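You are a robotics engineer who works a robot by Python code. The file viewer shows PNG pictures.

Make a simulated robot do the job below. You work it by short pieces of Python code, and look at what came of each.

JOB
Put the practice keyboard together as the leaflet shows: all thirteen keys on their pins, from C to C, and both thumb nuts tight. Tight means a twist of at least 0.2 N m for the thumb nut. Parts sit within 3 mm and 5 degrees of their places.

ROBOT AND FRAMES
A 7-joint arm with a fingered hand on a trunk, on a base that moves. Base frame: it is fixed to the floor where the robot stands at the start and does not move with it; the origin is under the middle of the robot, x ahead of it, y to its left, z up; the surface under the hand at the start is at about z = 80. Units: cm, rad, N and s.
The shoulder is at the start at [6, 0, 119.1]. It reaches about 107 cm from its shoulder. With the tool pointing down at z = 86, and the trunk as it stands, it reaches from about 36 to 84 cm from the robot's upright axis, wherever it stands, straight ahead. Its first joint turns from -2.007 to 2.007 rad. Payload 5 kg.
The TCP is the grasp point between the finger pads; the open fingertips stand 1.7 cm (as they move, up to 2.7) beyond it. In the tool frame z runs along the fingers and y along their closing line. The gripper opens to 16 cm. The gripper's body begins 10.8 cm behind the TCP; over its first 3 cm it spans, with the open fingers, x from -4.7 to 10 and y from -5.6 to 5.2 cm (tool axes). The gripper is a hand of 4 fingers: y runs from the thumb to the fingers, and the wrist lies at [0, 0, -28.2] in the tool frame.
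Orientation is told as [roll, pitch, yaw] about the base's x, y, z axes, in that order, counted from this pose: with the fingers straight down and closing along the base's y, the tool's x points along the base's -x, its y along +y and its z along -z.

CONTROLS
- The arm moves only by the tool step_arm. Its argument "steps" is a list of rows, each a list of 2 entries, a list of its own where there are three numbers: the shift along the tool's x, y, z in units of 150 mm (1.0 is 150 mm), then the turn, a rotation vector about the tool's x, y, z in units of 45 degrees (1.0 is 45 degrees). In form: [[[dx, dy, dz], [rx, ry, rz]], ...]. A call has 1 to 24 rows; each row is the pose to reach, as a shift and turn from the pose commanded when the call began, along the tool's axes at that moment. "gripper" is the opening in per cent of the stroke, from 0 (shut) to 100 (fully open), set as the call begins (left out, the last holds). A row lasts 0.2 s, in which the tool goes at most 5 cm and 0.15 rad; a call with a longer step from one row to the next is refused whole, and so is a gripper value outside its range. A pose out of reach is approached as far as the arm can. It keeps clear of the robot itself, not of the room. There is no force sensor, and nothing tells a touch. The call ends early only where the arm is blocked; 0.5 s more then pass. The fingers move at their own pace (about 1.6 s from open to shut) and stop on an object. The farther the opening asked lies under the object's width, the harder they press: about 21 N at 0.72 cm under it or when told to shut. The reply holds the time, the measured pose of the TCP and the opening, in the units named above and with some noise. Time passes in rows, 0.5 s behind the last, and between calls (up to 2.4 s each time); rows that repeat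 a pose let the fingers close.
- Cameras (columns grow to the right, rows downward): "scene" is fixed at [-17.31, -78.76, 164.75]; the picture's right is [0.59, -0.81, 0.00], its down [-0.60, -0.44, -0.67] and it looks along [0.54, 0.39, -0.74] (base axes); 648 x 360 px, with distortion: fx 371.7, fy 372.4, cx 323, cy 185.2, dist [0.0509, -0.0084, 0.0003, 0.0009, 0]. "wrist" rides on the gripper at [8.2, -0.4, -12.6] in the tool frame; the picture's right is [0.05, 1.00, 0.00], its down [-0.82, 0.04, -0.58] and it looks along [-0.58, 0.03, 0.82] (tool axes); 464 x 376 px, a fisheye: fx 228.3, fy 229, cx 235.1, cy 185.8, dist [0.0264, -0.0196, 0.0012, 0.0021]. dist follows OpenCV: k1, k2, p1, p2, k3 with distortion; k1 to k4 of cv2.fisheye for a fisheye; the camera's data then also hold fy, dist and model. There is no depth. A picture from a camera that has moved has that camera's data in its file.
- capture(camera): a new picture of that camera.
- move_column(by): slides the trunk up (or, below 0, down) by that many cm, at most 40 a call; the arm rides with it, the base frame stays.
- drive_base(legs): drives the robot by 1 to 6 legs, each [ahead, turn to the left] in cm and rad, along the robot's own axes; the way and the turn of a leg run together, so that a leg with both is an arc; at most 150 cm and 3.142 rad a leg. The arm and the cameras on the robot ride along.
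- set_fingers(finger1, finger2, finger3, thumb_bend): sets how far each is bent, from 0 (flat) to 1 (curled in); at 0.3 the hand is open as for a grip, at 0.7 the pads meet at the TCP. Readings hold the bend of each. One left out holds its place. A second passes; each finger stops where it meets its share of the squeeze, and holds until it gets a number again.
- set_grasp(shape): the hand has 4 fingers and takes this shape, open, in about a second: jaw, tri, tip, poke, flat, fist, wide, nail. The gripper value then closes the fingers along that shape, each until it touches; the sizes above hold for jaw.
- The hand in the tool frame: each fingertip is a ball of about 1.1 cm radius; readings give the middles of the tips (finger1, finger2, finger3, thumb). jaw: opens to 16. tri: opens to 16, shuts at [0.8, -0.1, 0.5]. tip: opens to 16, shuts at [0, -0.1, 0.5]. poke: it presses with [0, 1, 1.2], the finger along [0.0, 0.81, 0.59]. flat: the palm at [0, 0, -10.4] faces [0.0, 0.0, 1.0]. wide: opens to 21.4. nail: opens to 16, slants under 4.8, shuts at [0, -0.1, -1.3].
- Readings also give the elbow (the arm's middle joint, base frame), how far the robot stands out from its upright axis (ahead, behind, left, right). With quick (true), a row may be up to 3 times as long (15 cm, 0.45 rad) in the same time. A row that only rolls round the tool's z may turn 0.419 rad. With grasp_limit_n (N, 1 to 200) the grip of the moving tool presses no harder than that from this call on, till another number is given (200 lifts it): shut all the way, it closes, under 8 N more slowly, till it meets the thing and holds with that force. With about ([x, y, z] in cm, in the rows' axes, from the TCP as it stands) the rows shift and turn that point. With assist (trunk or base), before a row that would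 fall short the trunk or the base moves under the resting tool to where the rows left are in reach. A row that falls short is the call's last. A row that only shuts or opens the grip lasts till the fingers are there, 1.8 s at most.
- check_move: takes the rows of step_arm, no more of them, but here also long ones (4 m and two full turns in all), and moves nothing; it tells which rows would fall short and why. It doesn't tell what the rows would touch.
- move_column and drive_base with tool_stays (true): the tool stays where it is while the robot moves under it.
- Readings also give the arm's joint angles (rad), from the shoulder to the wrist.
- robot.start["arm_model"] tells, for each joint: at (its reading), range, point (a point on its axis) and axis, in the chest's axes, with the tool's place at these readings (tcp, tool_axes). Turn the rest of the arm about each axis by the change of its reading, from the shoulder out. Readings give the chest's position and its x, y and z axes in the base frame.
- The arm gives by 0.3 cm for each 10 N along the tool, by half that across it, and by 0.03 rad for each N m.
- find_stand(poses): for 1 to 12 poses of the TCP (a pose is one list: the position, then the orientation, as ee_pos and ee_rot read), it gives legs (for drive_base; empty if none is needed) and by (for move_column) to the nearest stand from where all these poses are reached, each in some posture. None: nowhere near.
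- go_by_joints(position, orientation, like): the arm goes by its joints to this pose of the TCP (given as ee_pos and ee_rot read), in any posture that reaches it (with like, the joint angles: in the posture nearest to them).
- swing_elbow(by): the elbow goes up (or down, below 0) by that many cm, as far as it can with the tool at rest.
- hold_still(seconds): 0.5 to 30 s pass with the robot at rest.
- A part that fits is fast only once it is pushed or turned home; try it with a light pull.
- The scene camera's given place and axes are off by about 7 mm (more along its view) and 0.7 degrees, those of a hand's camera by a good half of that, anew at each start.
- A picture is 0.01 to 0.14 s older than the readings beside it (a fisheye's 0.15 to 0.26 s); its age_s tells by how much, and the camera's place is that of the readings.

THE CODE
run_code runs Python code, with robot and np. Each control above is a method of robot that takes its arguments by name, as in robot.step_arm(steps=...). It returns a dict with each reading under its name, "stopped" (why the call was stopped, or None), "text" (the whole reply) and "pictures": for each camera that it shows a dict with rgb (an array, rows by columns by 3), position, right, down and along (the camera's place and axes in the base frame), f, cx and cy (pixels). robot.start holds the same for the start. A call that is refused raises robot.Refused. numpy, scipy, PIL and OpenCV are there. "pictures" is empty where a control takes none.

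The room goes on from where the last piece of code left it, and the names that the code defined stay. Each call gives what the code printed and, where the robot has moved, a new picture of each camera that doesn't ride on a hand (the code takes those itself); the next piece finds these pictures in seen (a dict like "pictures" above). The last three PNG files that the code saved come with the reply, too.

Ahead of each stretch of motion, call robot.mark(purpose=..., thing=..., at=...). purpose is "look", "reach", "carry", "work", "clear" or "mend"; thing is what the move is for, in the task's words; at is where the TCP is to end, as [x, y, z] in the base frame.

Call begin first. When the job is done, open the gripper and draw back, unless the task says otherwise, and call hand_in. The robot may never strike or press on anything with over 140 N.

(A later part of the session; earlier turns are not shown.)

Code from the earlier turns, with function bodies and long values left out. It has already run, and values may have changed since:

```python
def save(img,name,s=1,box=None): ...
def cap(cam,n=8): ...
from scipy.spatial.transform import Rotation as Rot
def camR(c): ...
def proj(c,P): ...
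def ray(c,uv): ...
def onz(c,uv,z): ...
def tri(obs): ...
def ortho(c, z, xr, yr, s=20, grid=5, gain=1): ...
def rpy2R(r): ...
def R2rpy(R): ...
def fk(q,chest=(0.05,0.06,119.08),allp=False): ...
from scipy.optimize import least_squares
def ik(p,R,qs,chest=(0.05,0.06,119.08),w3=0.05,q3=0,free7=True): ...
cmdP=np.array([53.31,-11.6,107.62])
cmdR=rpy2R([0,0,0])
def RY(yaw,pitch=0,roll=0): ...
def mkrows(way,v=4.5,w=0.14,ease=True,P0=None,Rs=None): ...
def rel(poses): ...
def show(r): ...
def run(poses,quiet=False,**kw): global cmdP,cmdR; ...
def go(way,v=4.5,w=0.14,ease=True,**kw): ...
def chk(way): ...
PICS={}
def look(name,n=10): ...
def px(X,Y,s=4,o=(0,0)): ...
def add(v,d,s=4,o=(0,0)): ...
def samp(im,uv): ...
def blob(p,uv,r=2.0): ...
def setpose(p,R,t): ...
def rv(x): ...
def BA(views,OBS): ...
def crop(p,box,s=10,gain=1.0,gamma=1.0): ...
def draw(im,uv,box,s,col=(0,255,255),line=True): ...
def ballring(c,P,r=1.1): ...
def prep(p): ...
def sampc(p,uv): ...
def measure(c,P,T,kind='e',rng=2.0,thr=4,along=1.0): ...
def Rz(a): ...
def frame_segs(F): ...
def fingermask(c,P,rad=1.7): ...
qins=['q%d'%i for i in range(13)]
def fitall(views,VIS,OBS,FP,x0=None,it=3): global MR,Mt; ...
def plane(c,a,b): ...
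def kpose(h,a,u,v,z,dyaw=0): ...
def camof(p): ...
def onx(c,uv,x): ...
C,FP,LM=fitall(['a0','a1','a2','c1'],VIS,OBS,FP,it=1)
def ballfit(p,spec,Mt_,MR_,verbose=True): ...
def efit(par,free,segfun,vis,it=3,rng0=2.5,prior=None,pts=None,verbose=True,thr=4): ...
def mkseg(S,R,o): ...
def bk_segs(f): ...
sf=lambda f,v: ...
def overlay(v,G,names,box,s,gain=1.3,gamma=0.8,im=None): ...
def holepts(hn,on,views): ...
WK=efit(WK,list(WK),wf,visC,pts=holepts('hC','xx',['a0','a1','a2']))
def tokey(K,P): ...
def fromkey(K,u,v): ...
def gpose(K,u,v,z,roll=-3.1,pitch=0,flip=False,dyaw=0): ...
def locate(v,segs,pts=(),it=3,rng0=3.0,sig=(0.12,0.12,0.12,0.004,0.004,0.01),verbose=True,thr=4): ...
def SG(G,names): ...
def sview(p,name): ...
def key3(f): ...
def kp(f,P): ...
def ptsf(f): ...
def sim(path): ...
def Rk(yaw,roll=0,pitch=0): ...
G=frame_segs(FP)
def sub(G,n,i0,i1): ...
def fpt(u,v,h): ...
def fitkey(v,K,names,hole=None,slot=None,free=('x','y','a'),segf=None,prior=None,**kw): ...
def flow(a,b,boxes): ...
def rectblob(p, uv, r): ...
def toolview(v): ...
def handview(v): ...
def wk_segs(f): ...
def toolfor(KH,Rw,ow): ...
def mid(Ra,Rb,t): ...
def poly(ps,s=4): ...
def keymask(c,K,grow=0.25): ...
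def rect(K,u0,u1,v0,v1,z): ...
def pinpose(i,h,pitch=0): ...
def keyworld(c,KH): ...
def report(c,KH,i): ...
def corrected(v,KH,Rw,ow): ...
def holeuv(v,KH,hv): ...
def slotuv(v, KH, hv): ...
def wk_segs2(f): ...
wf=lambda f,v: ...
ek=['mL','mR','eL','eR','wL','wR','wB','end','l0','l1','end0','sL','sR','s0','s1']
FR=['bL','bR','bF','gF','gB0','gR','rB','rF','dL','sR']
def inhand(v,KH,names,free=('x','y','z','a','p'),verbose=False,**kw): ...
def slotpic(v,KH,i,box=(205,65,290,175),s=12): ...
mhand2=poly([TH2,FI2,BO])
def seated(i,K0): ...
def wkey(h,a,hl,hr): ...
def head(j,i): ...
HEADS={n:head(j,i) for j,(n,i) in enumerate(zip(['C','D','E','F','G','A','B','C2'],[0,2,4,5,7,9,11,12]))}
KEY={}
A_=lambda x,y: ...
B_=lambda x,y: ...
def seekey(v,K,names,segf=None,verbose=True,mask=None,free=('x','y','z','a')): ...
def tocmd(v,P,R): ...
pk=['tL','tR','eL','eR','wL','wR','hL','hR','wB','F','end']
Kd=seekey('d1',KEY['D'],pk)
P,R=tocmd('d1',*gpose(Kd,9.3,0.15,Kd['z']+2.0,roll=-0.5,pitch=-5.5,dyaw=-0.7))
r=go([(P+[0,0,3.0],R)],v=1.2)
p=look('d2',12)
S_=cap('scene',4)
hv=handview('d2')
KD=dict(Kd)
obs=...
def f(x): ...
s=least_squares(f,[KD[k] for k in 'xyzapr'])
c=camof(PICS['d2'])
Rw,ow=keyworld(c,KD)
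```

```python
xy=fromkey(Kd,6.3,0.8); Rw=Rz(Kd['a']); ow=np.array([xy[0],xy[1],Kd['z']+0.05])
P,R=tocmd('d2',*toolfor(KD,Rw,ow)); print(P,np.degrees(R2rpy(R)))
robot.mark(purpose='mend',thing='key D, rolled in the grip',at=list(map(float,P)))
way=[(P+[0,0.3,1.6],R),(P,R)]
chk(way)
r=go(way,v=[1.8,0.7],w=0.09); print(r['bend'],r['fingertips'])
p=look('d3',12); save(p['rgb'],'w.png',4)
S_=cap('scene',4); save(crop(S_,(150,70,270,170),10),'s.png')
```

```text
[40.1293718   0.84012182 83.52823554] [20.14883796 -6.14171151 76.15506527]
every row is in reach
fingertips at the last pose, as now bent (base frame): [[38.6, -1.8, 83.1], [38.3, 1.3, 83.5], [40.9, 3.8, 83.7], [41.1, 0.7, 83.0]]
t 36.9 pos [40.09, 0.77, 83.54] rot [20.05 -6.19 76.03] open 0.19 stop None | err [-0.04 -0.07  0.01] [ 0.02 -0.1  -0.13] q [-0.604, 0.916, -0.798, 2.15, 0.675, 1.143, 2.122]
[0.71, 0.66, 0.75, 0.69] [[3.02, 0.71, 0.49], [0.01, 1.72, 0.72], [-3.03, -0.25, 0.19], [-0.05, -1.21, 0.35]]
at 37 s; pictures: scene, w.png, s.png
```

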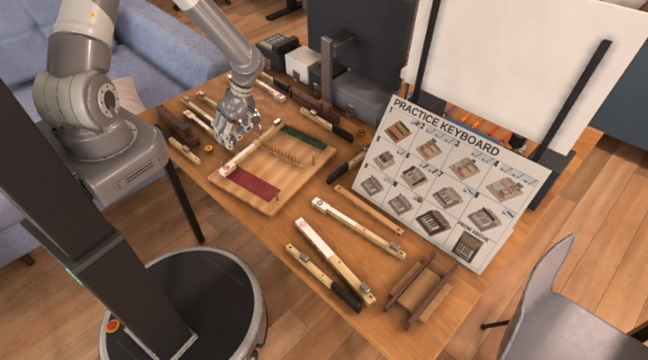

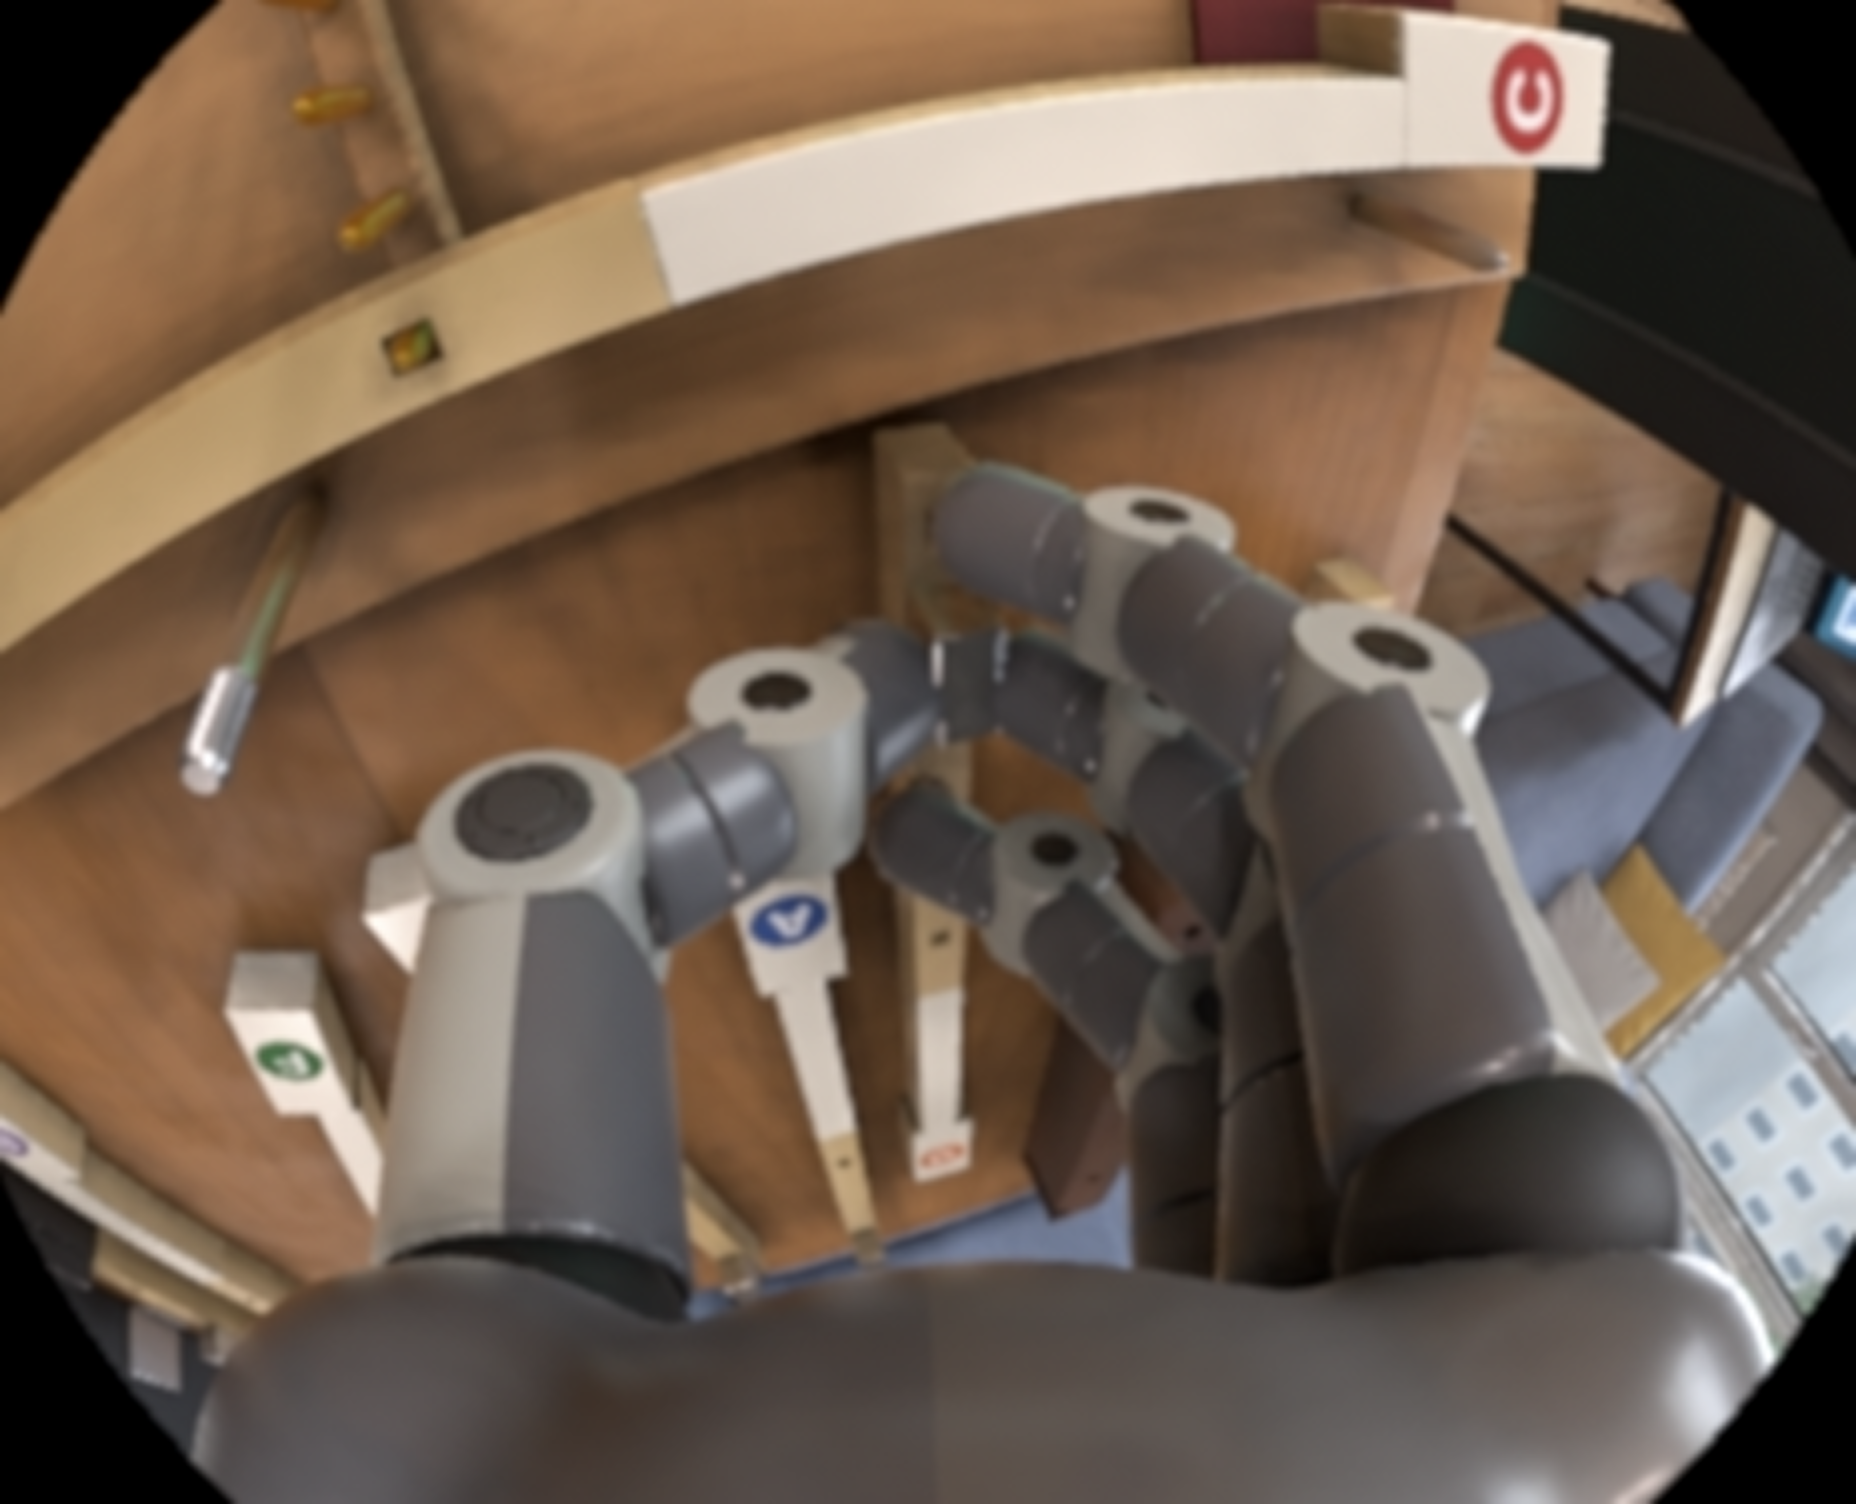

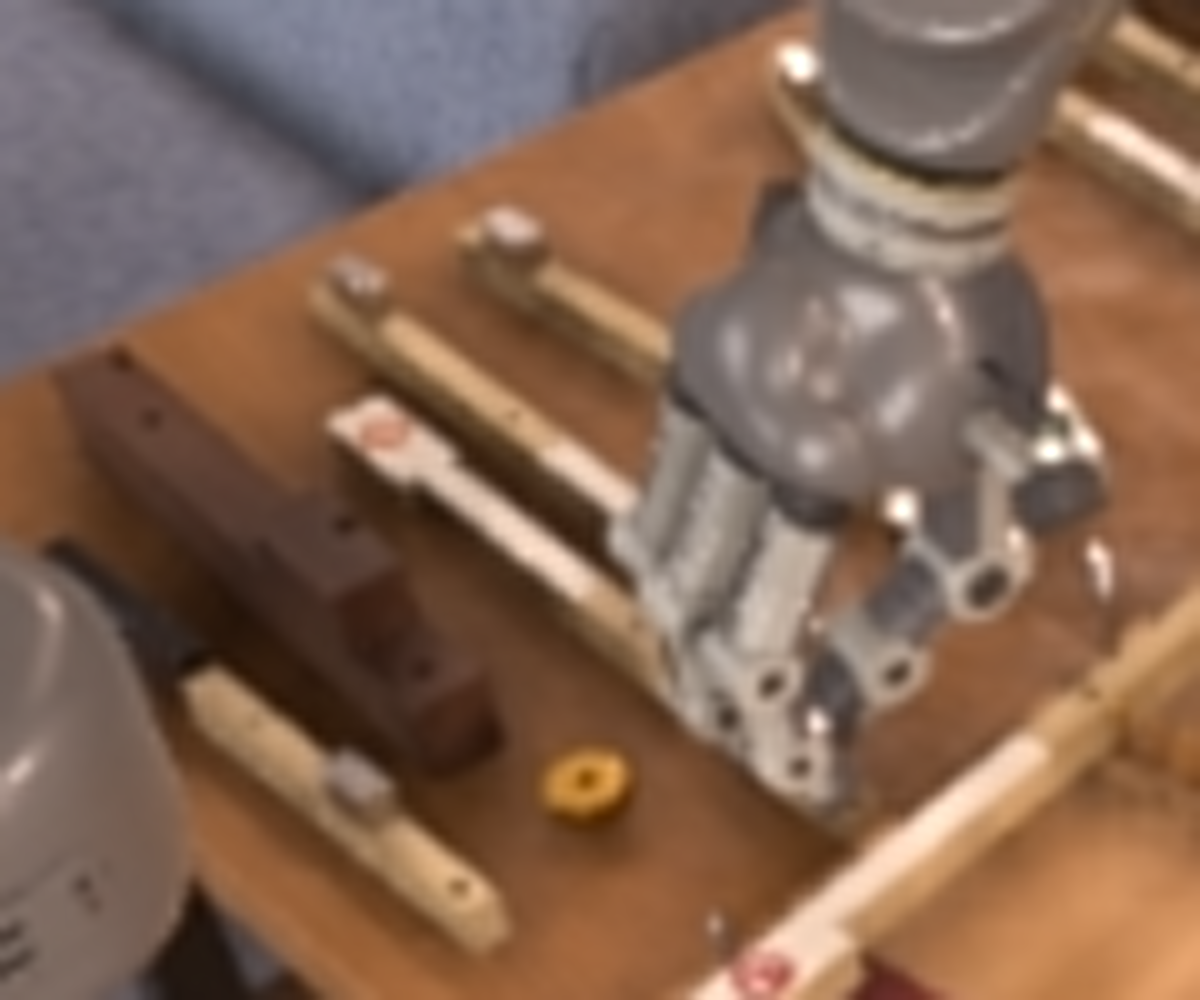

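```python
P=cmdP+np.array([0,0,-0.15]); r=run([(P,cmdR)],quiet=True)
r=run([(P,cmdR)],gripper=17); print(r['fingertips'])
Kn=dict(Kd); Kn.update(x=xy[0],y=xy[1])
Pg,Rg=tocmd('d1',*gpose(Kn,6.5,0.15,Kd['z']+0.42,roll=-0.5,dyaw=-0.7))
robot.mark(purpose='reach',thing='key D, between its holes',at=list(map(float,Pg)))
r=go([(P+[0,0.2,0.8],mid(cmdR,Rg,0.25)),(Pg+[0,0,2.4],Rg)],v=1.5,w=0.12)
p=look('d4',12); save(p['rgb'],'w.png',4)
```

```text
t 38.9 pos [40.11, 0.9, 83.51] rot [20.05 -6.19 76.03] open 2.66 stop None | err [-0.02  0.06  0.13] [ 0.02 -0.1  -0.13] q [-0.602, 0.918, -0.796, 2.15, 0.679, 1.141, 2.121]
[[2.99, 2.42, 0.54], [-0.06, 2.54, 0.73], [-3.04, 2.34, 0.51], [-0.05, -2.65, 0.39]]
t 40.4 pos [39.8, 4.04, 84.36] rot [ 0.29 -0.4  81.07] open 2.7 stop None | err [-0.28  0.09  0.01] [ 0.16 -0.23 -0.  ] q [-0.909, 0.756, -0.843, 2.424, 1.145, 0.656, 2.082]
at 40 s; pictures: scene, w.png
```

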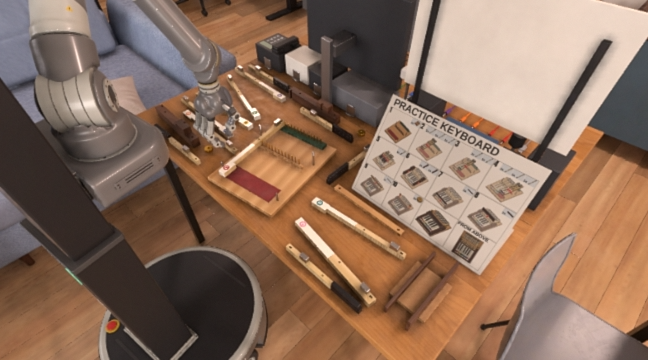

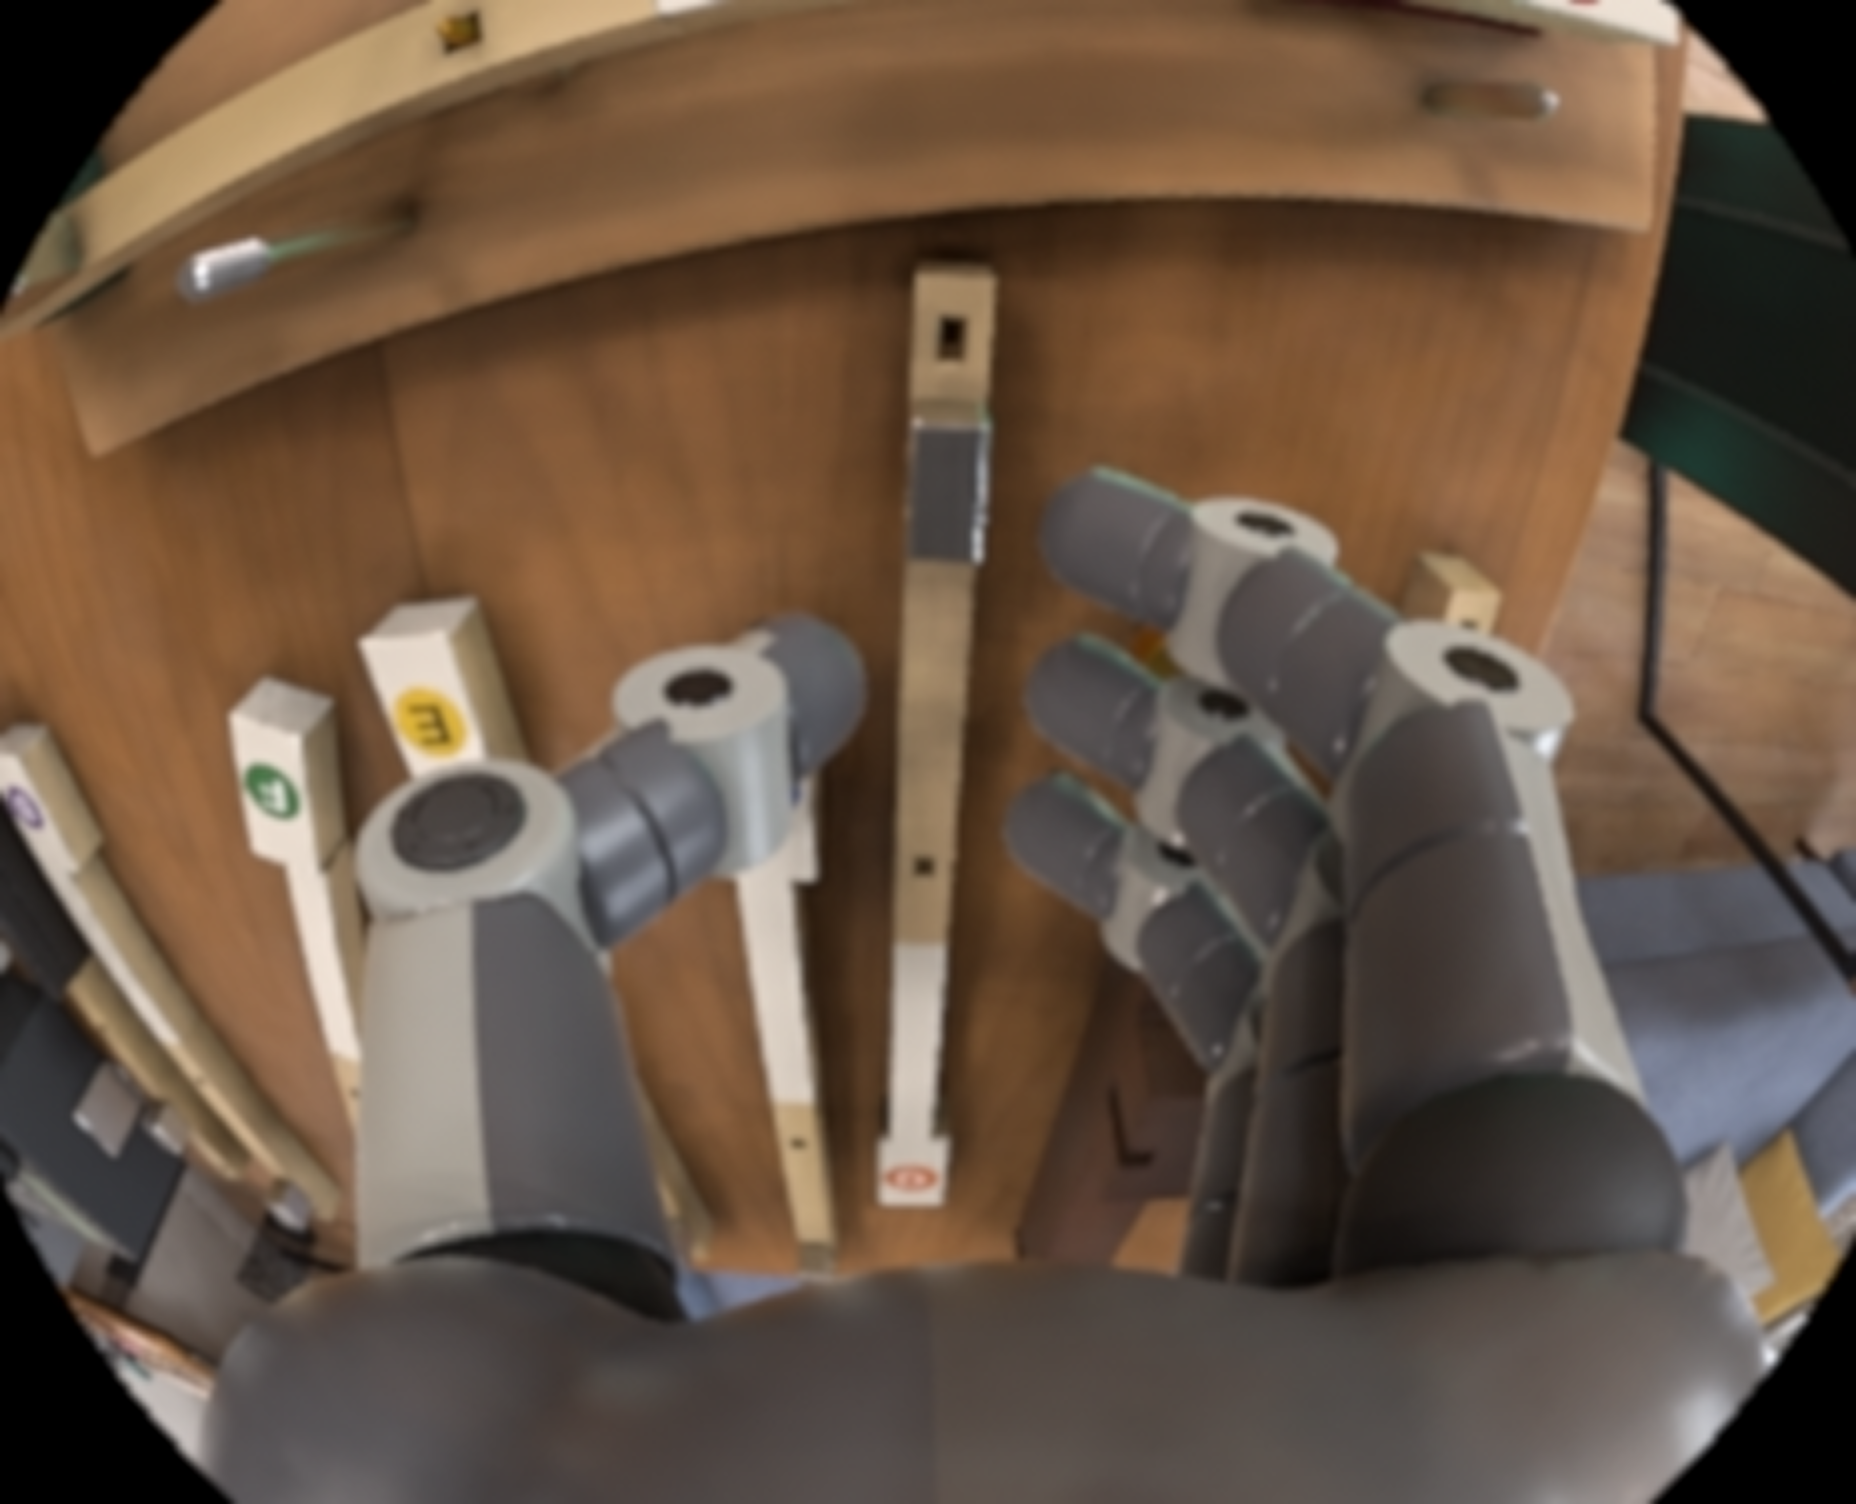

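```python
Kd2=seekey('d4',Kn,pk)
def takekey(v,K,u,name,dz=0.40,op=13,voff=0.15):
    P,R=tocmd(v,*gpose(K,u,voff,K['z']+dz,roll=-0.5,dyaw=-0.7))
    r=go([(P+[0,0,min(1.8,cmdP[2]-P[2]-0.6)],R),(P,R)],v=[1.5,0.9],gripper=op,quiet=True); show(r)
    r=run([(P,R)],gripper=0); print(r['bend'],r['fingertips'])
    Kh=dict(K); Kh.update(x=-u,y=-0.22,z=-dz,a=0.012,p=0,r=0.012)
    return Kh
print('nut',tokey(Kd2,LM['hN2']+[-0.44,0,0]),'A front',tokey(Kd2,fromkey(KEY['A'],-17.47,1.23)+[-0.44,0]))
KH=takekey('d4',Kd2,6.7,'D')
p=look('d5',8); KH=inhand('d5',KH,ek,verbose=True,free=('x','y','z','a','p','r'),rng0=3)
save(p['rgb'],'w.png',3)
```

```text
d4  tL -0.09/0.18(12) tR 0.05/0.22(12) eL -0.22/0.14(5) eR 0.19/0.13(5) wL 0.10/0.18(10) wR -0.18/0.15(10) hL 0.05/0.13(5) hR -0.04/0.11(5) wB 0.00/0.07(3) F 0.26/0.06(4) end 0.21/0.17(3)
{'x': (40.788, 0.005), 'y': (10.054, 0.014), 'z': (81.635, 0.023), 'a': (-1.722, 0.0)}
moved by [ 0.09 -0.37  0.  ] -0.44 holes apart 11.7
nut [ 5.07017728 -5.6663496 ] A front [4.39534181 2.35015691]
t 41.5 pos [39.98, 3.31, 82.01] rot [ 5.700e-01 -6.000e-02  8.056e+01] open 2.0 stop None | err [-0.11 -0.05 -0.02] [ 0.23 -0.16 -0.08] q [-0.85, 0.817, -0.785, 2.403, 1.232, 0.644, 2.014]
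t 42.9 pos [39.99, 3.32, 81.97] rot [ 0.69 -0.11 80.67] open 0.74 stop None | err [-0.1  -0.04 -0.06] [ 0.3  -0.06  0.04] q [-0.848, 0.817, -0.784, 2.403, 1.236, 0.644, 2.011]
[0.69, 0.68, 0.68, 0.68] [[3.01, 1.37, 0.58], [0.04, 1.4, 0.58], [-3.08, 1.34, 0.73], [0.01, -1.62, 0.36]]
d5h  mL 0.27/0.12(8) mR -0.01/0.18(5) eL -0.06/0.14(5) eR 0.12/0.17(5) wL 0.12/0.13(10) wR -0.28/0.18(10) wB 0.25/0.43(3) end 0.17/0.13(3) l0 -0.52/0.20(2) l1 0.97/0.13(2) end0 -0.19/0.02(3) sL 0.09/0.09(3) sR -0.60/0.11(3) s0 -0.15/0.00(2) s1 0.15/0.17(2)
{'x': (-6.784, 0.013), 'y': (-0.186, 0.005), 'z': (-0.352, 0.024), 'a': (0.008, 0.001), 'p': (0.001, 0.004), 'r': (0.011, 0.02)}
in hand {'x': -6.784, 'y': -0.186, 'z': -0.352} [0.62 0.06 0.48]
at 43 s; pictures: scene, w.png
```

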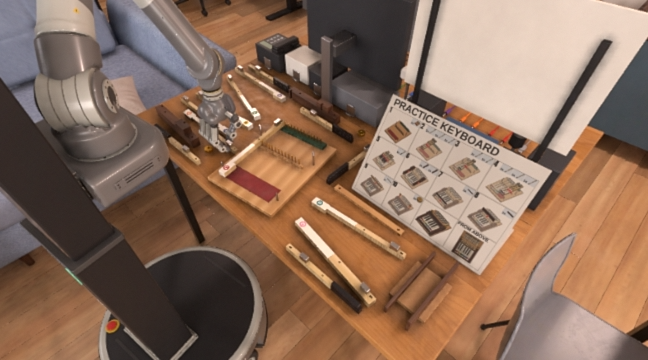

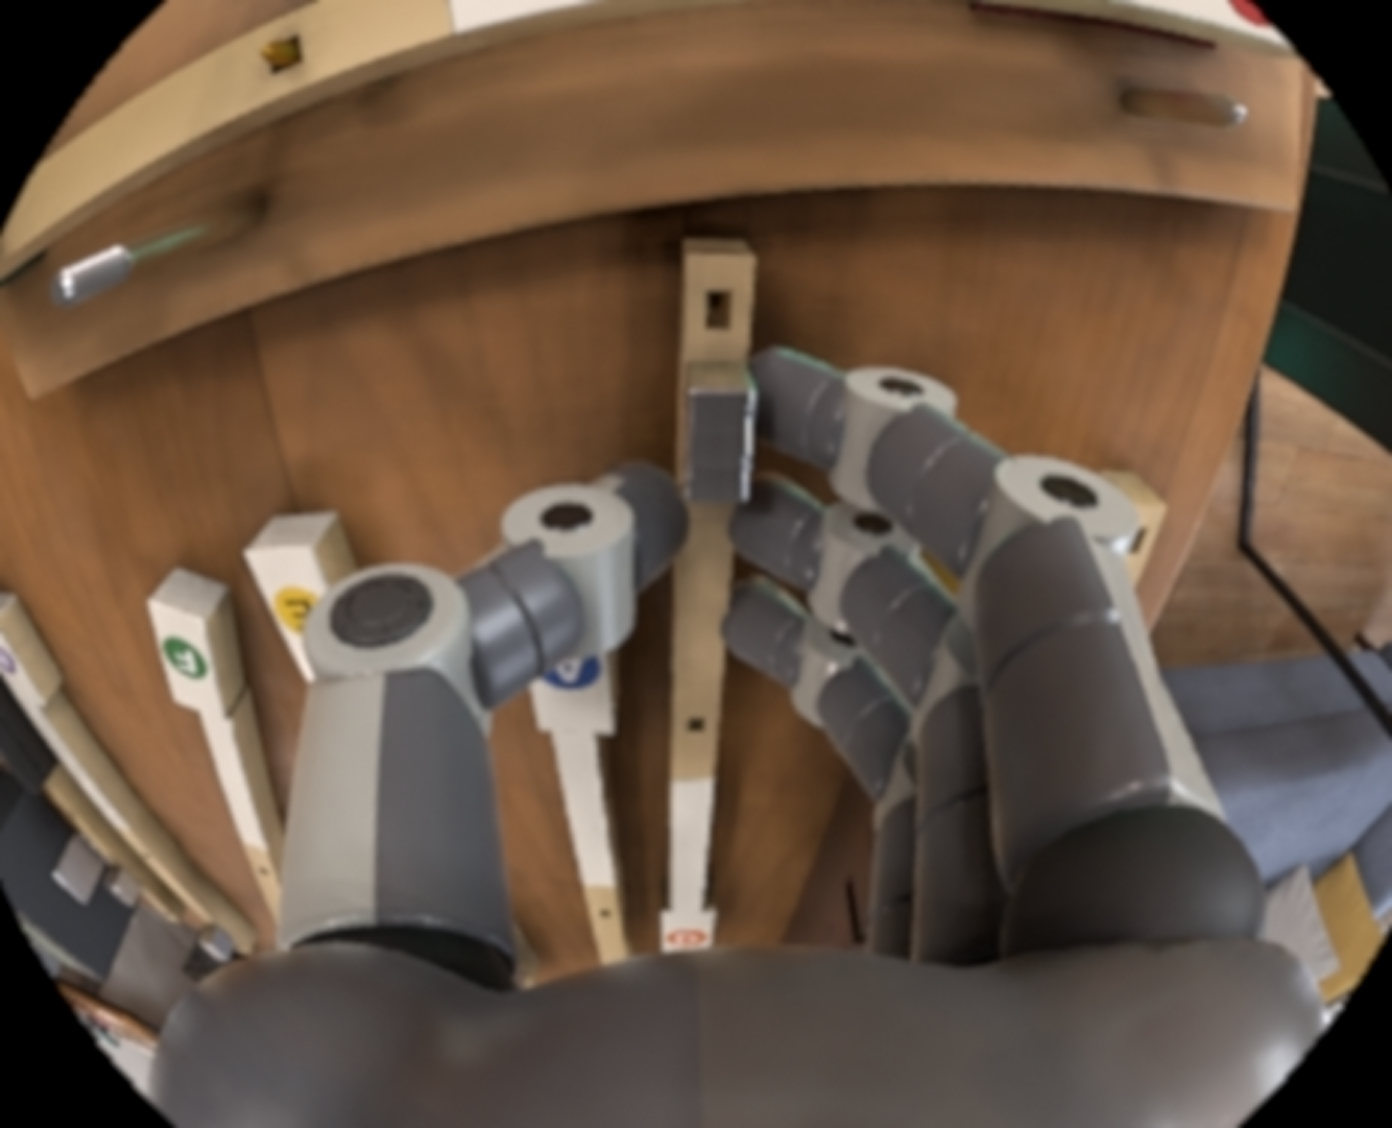

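```python
def rollfit(v,KH,verbose=False):
    hv=handview(v); C[hv].pop('mask',None); best=[]
    for r_ in np.radians(np.arange(-9,12.1,0.25)):
        K=dict(KH); K['r']=r_; sc=0
        for sgn in (1,-1):
            P=kp(K,[[u,sgn*0.585,K['lh']-0.03] for u in np.linspace(K['l0']+0.15,K['l1']-0.2,12)]); uv=proj(C[hv],P)
            a=sampc(PICS[v],uv+[-sgn*0.8,0]); b=sampc(PICS[v],uv+[sgn*0.8,0]); inn=sampc(PICS[v],uv+[sgn*2.5,0])
            sat=lambda I:(I[:,0]-I[:,2])/(I.sum(1)+30)
            sc+=np.clip(sat(a)-sat(b),-0.05,0.2).mean()
        best.append((sc,r_))
    return max(best)[1]
for v,K in (('c6',dict(KH,x=-6.72,y=-.246,z=-.36,a=.019)),('c8',dict(KH,x=-6.726,y=-.214,z=-.386,a=.013)),('d5',KH)): print(v,np.degrees(rollfit(v,K)))
Pn=cmdP+Rz(Kd2['a'])@np.array([0,0.22,0.08])
r=run([(cmdP,cmdR),(Pn,cmdR)],gripper=11)
r=run([(Pn,cmdR)],gripper=0); print(r['fingertips'])
p=look('d6',8); KH['r']=0; KH=inhand('d6',KH,['mL','mR','eL','eR','wL','wR','wB','end'],rng0=3); KH['r']=rollfit('d6',KH); print(np.degrees(KH['r']))
def keypic(v,KH,box=(215,65,265,175),s=12):
    box=np.array(box); hv=v+'h'; im=crop(PICS[v],box,s,1.3,0.8); im2=im.copy()
    draw(im,proj(C[hv],rect(KH,11.71-.37,11.71+.37,-.2,.2,0)),box,s); draw(im,proj(C[hv],rect(KH,11.71-.37,11.71+.37,-.2,.2,-1.8)),box,s,(255,0,255))
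    draw(im,proj(C[hv],rect(KH,12,12.82,-.64,.64,-1.8)),box,s,(255,0,255));draw(im,proj(C[hv],rect(KH,KH['l1'],12.82,-.64,.64,0)),box,s); draw(im,proj(C[hv],rect(KH,KH['l0'],KH['l1'],-.58,.58,KH['lh'])),box,s,(255,255,0))
    return np.hstack([im,im2])
save(keypic('d6',KH),'k.png')
```

```text
c6 3.7499999999999996
c8 -0.5
d5 7.0
t 44.5 pos [40.04, 3.28, 82.12] rot [ 0.69  0.   80.67] open 1.52 stop None | err [-0.27 -0.05  0.01] [ 0.19 -0.04  0.04] q [-0.848, 0.817, -0.787, 2.398, 1.223, 0.648, 2.018]
t 45.4 pos [40.03, 3.29, 82.1] rot [ 0.69  0.   80.67] open 0.74 stop None | err [-0.28 -0.04 -0.01] [ 0.19 -0.04  0.04] q [-0.846, 0.817, -0.787, 2.398, 1.225, 0.646, 2.018]
[[3.04, 1.4, 0.65], [0.04, 1.43, 0.6], [-2.97, 1.43, 0.7], [-0.03, -1.63, 0.39]]
in hand {'x': -6.888, 'y': -0.181, 'z': -0.521} [0.   0.43 0.69]
4.25
at 45 s; pictures: scene, k.png
```

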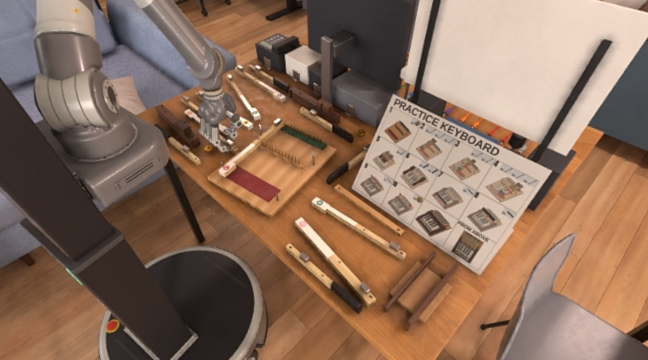

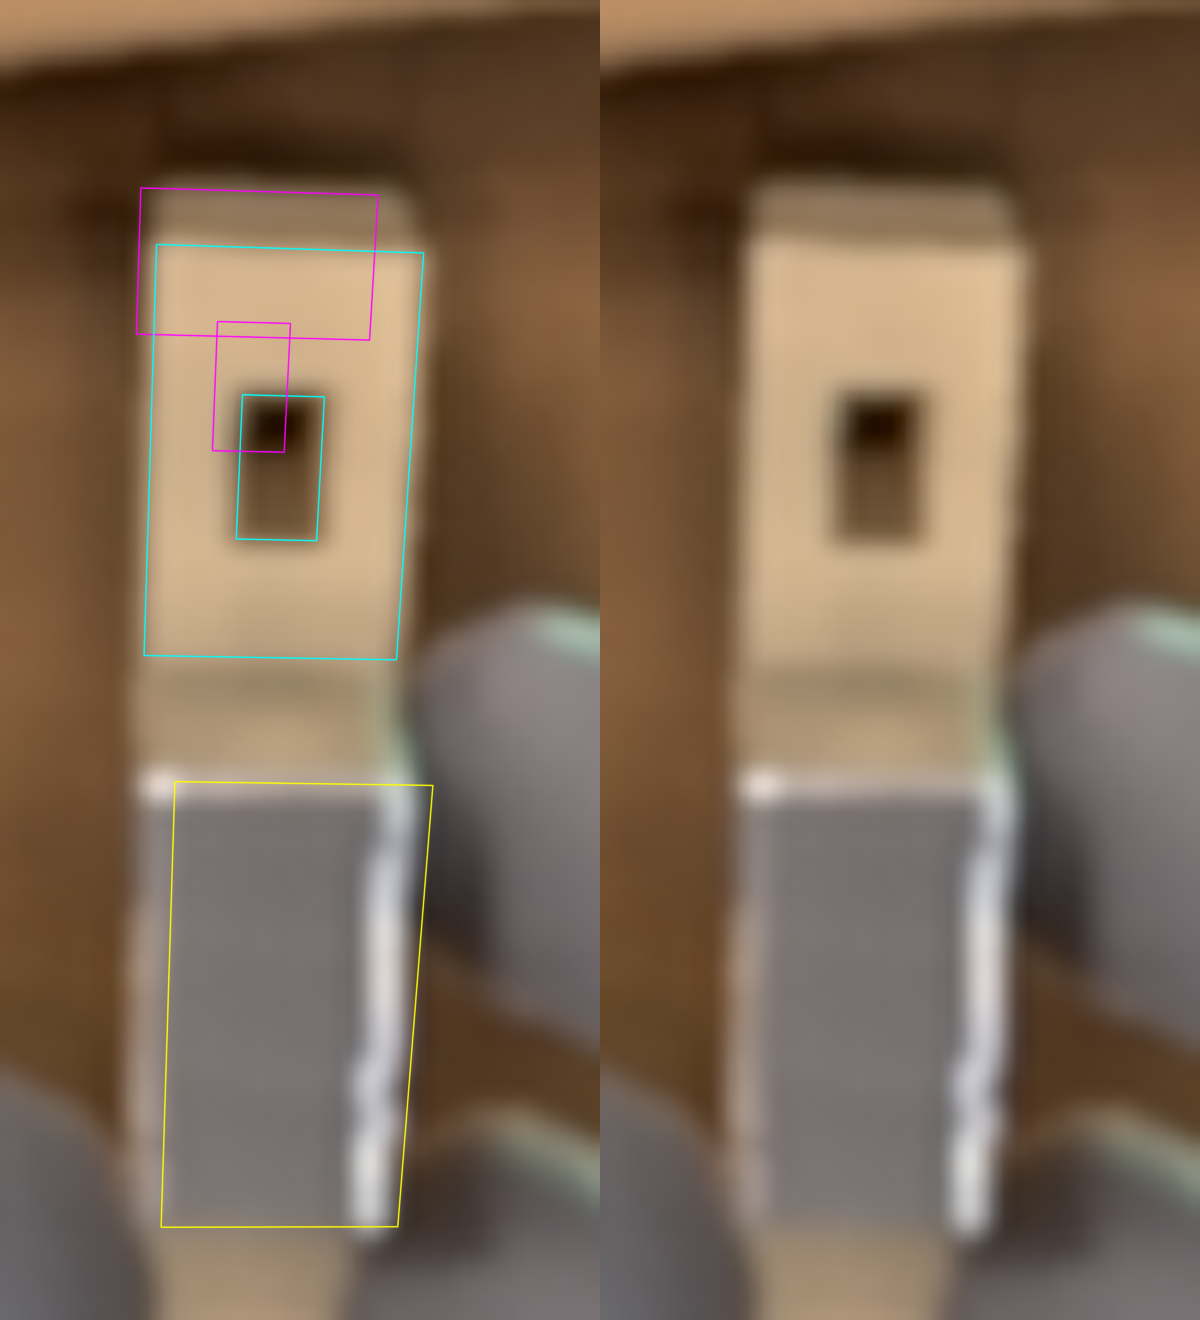

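```python
def wk_segs3(f):
    return wk_segs2(f)+[('vL',(f['ue'],f['wl'],-0.7),(f['ue'],f['wl'],-1.3),'e',3),('vR',(f['ue'],f['wr'],-0.7),(f['ue'],f['wr'],-1.3),'e',3)]
wf=lambda f,v: mkseg(wk_segs3(f),*key3(f))
KH['r']=0.012
BIAS=np.array([0.03,0.22,-0.08])
def carry(KH,i,name,h=2.9,lift=4.5,ht=6.0,t1=0.1,via=None):
    P,R=toolfor(KH,*pinpose(i,h)); P=P-BIAS
    robot.mark(purpose='carry',thing=name,at=list(map(float,P-[0,0,h-1.6])))
    zt=P[2]-h+ht; d=P-cmdP; d[2]=0; d/=np.linalg.norm(d)
    way=[(cmdP+[0,0,lift],None),(np.r_[(cmdP+1.5*d)[:2],zt],mid(cmdR,R,t1))]+(via or [])+[(np.r_[(P-0.5*d)[:2],zt],mid(cmdR,R,0.98)),(P+[0,0,(ht-h)*0.55],R),(P,R)]
    return go(way,v=[2.2,3]+[4]*(len(way)-4)+[1.8,1.4],w=0.135)
PLACED={'C':seated(0,dict(WK,hl=HEADS['C'][0],hr=HEADS['C'][1]))}
def hover(v,KH,i,names=None,roll=True,fr=None):
    p=look(v,14)
    K=inhand(v,KH,names or ['mL','mR','eL','eR','wL','wR','wB','end','end0','sL','sR','s0','s1','vL','vR','lL','lR'],free=('x','y','z','a','p','r') if roll else ('x','y','z','a','p'),verbose=True,rng0=2.2)
    c0=camof(p)
    for Kp in PLACED.values(): p['mask']=p['mask']|keymask(c0,Kp,0.35)
    c=locate(v,SG(G,(fr or FR)+qins[i+1:12]),sig=(0.2,0.2,0.2,0.003,0.003,0.01)); report(c,K,i)
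    return K
r=carry(KH,2,'key D')
KH=hover('d7',KH,2)
save(PICS['d7']['rgb'],'w.png',3); save(slotpic('d7',KH,2,(215,65,280,175),12),'k.png')
```

```text
t 49.5 pos [51.96, -10.38, 88.12] rot [   0.92    0.57 -179.97] open 0.73 stop None | err [-0.11  0.01  0.15] [-0.23 -0.14  0.1 ] q [-0.246, 0.663, -0.538, 2.063, 0.44, 0.649, 0.682]
d7h  mL -0.23/0.20(7) mR 0.14/0.16(3) eL 0.47/0.11(5) eR -0.27/0.35(4) wL 0.32/0.16(10) wR -0.15/0.17(10) wB 0.12/0.13(3) end 0.10/0.08(3) end0 0.01/0.06(3) sL -0.45/0.08(3) sR -0.75/0.23(3) s0 -0.23/0.01(2) s1 -0.05/0.05(2) vL 0.13/0.19(3) vR 0.37/0.09(3) lL 0.89/0.70(4) lR 0.00/0.81(4)
{'x': (-6.853, 0.014), 'y': (-0.2, 0.006), 'z': (-0.43, 0.029), 'a': (0.01, 0.001), 'p': (-0.01, 0.004), 'r': (0.034, 0.007)}
in hand {'x': -6.853, 'y': -0.2, 'z': -0.43} [ 1.97 -0.6   0.56]
 bL 0.05/0.11(17) bR 0.04/0.10(8) bF 0.12/0.41(5) gF -0.01/0.15(13) gB0 -0.06/0.24(15) gR -0.32/0.34(4) rB -0.26/0.19(7) rF 0.10/0.13(7) dL 0.09/0.24(4) sR -0.27/0.00(1) q3 0.65/0.00(1) q4 0.19/0.07(2) q5 -0.18/0.09(2) q6 0.07/0.05(2) q7 -0.18/0.09(2) q8 -0.29/0.23(2) q9 -0.19/0.32(2) q10 0.07/0.44(2) q11 -0.31/0.00(1)
d7 true-cmd [ 0.087  0.26  -0.052] [-0.22 -0.05  0.1 ] true-read [ 0.108  0.186 -0.14 ] [0.01 0.09 0.  ] sd [0.008 0.019 0.022] [0.09 0.06 0.04]
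hole-pin [0.126 0.04  3.016] slot-pin [0.124 0.039 3.235] rpy [ 1.06 -1.07  0.  ]
at 50 s; pictures: scene, w.png, k.png
```

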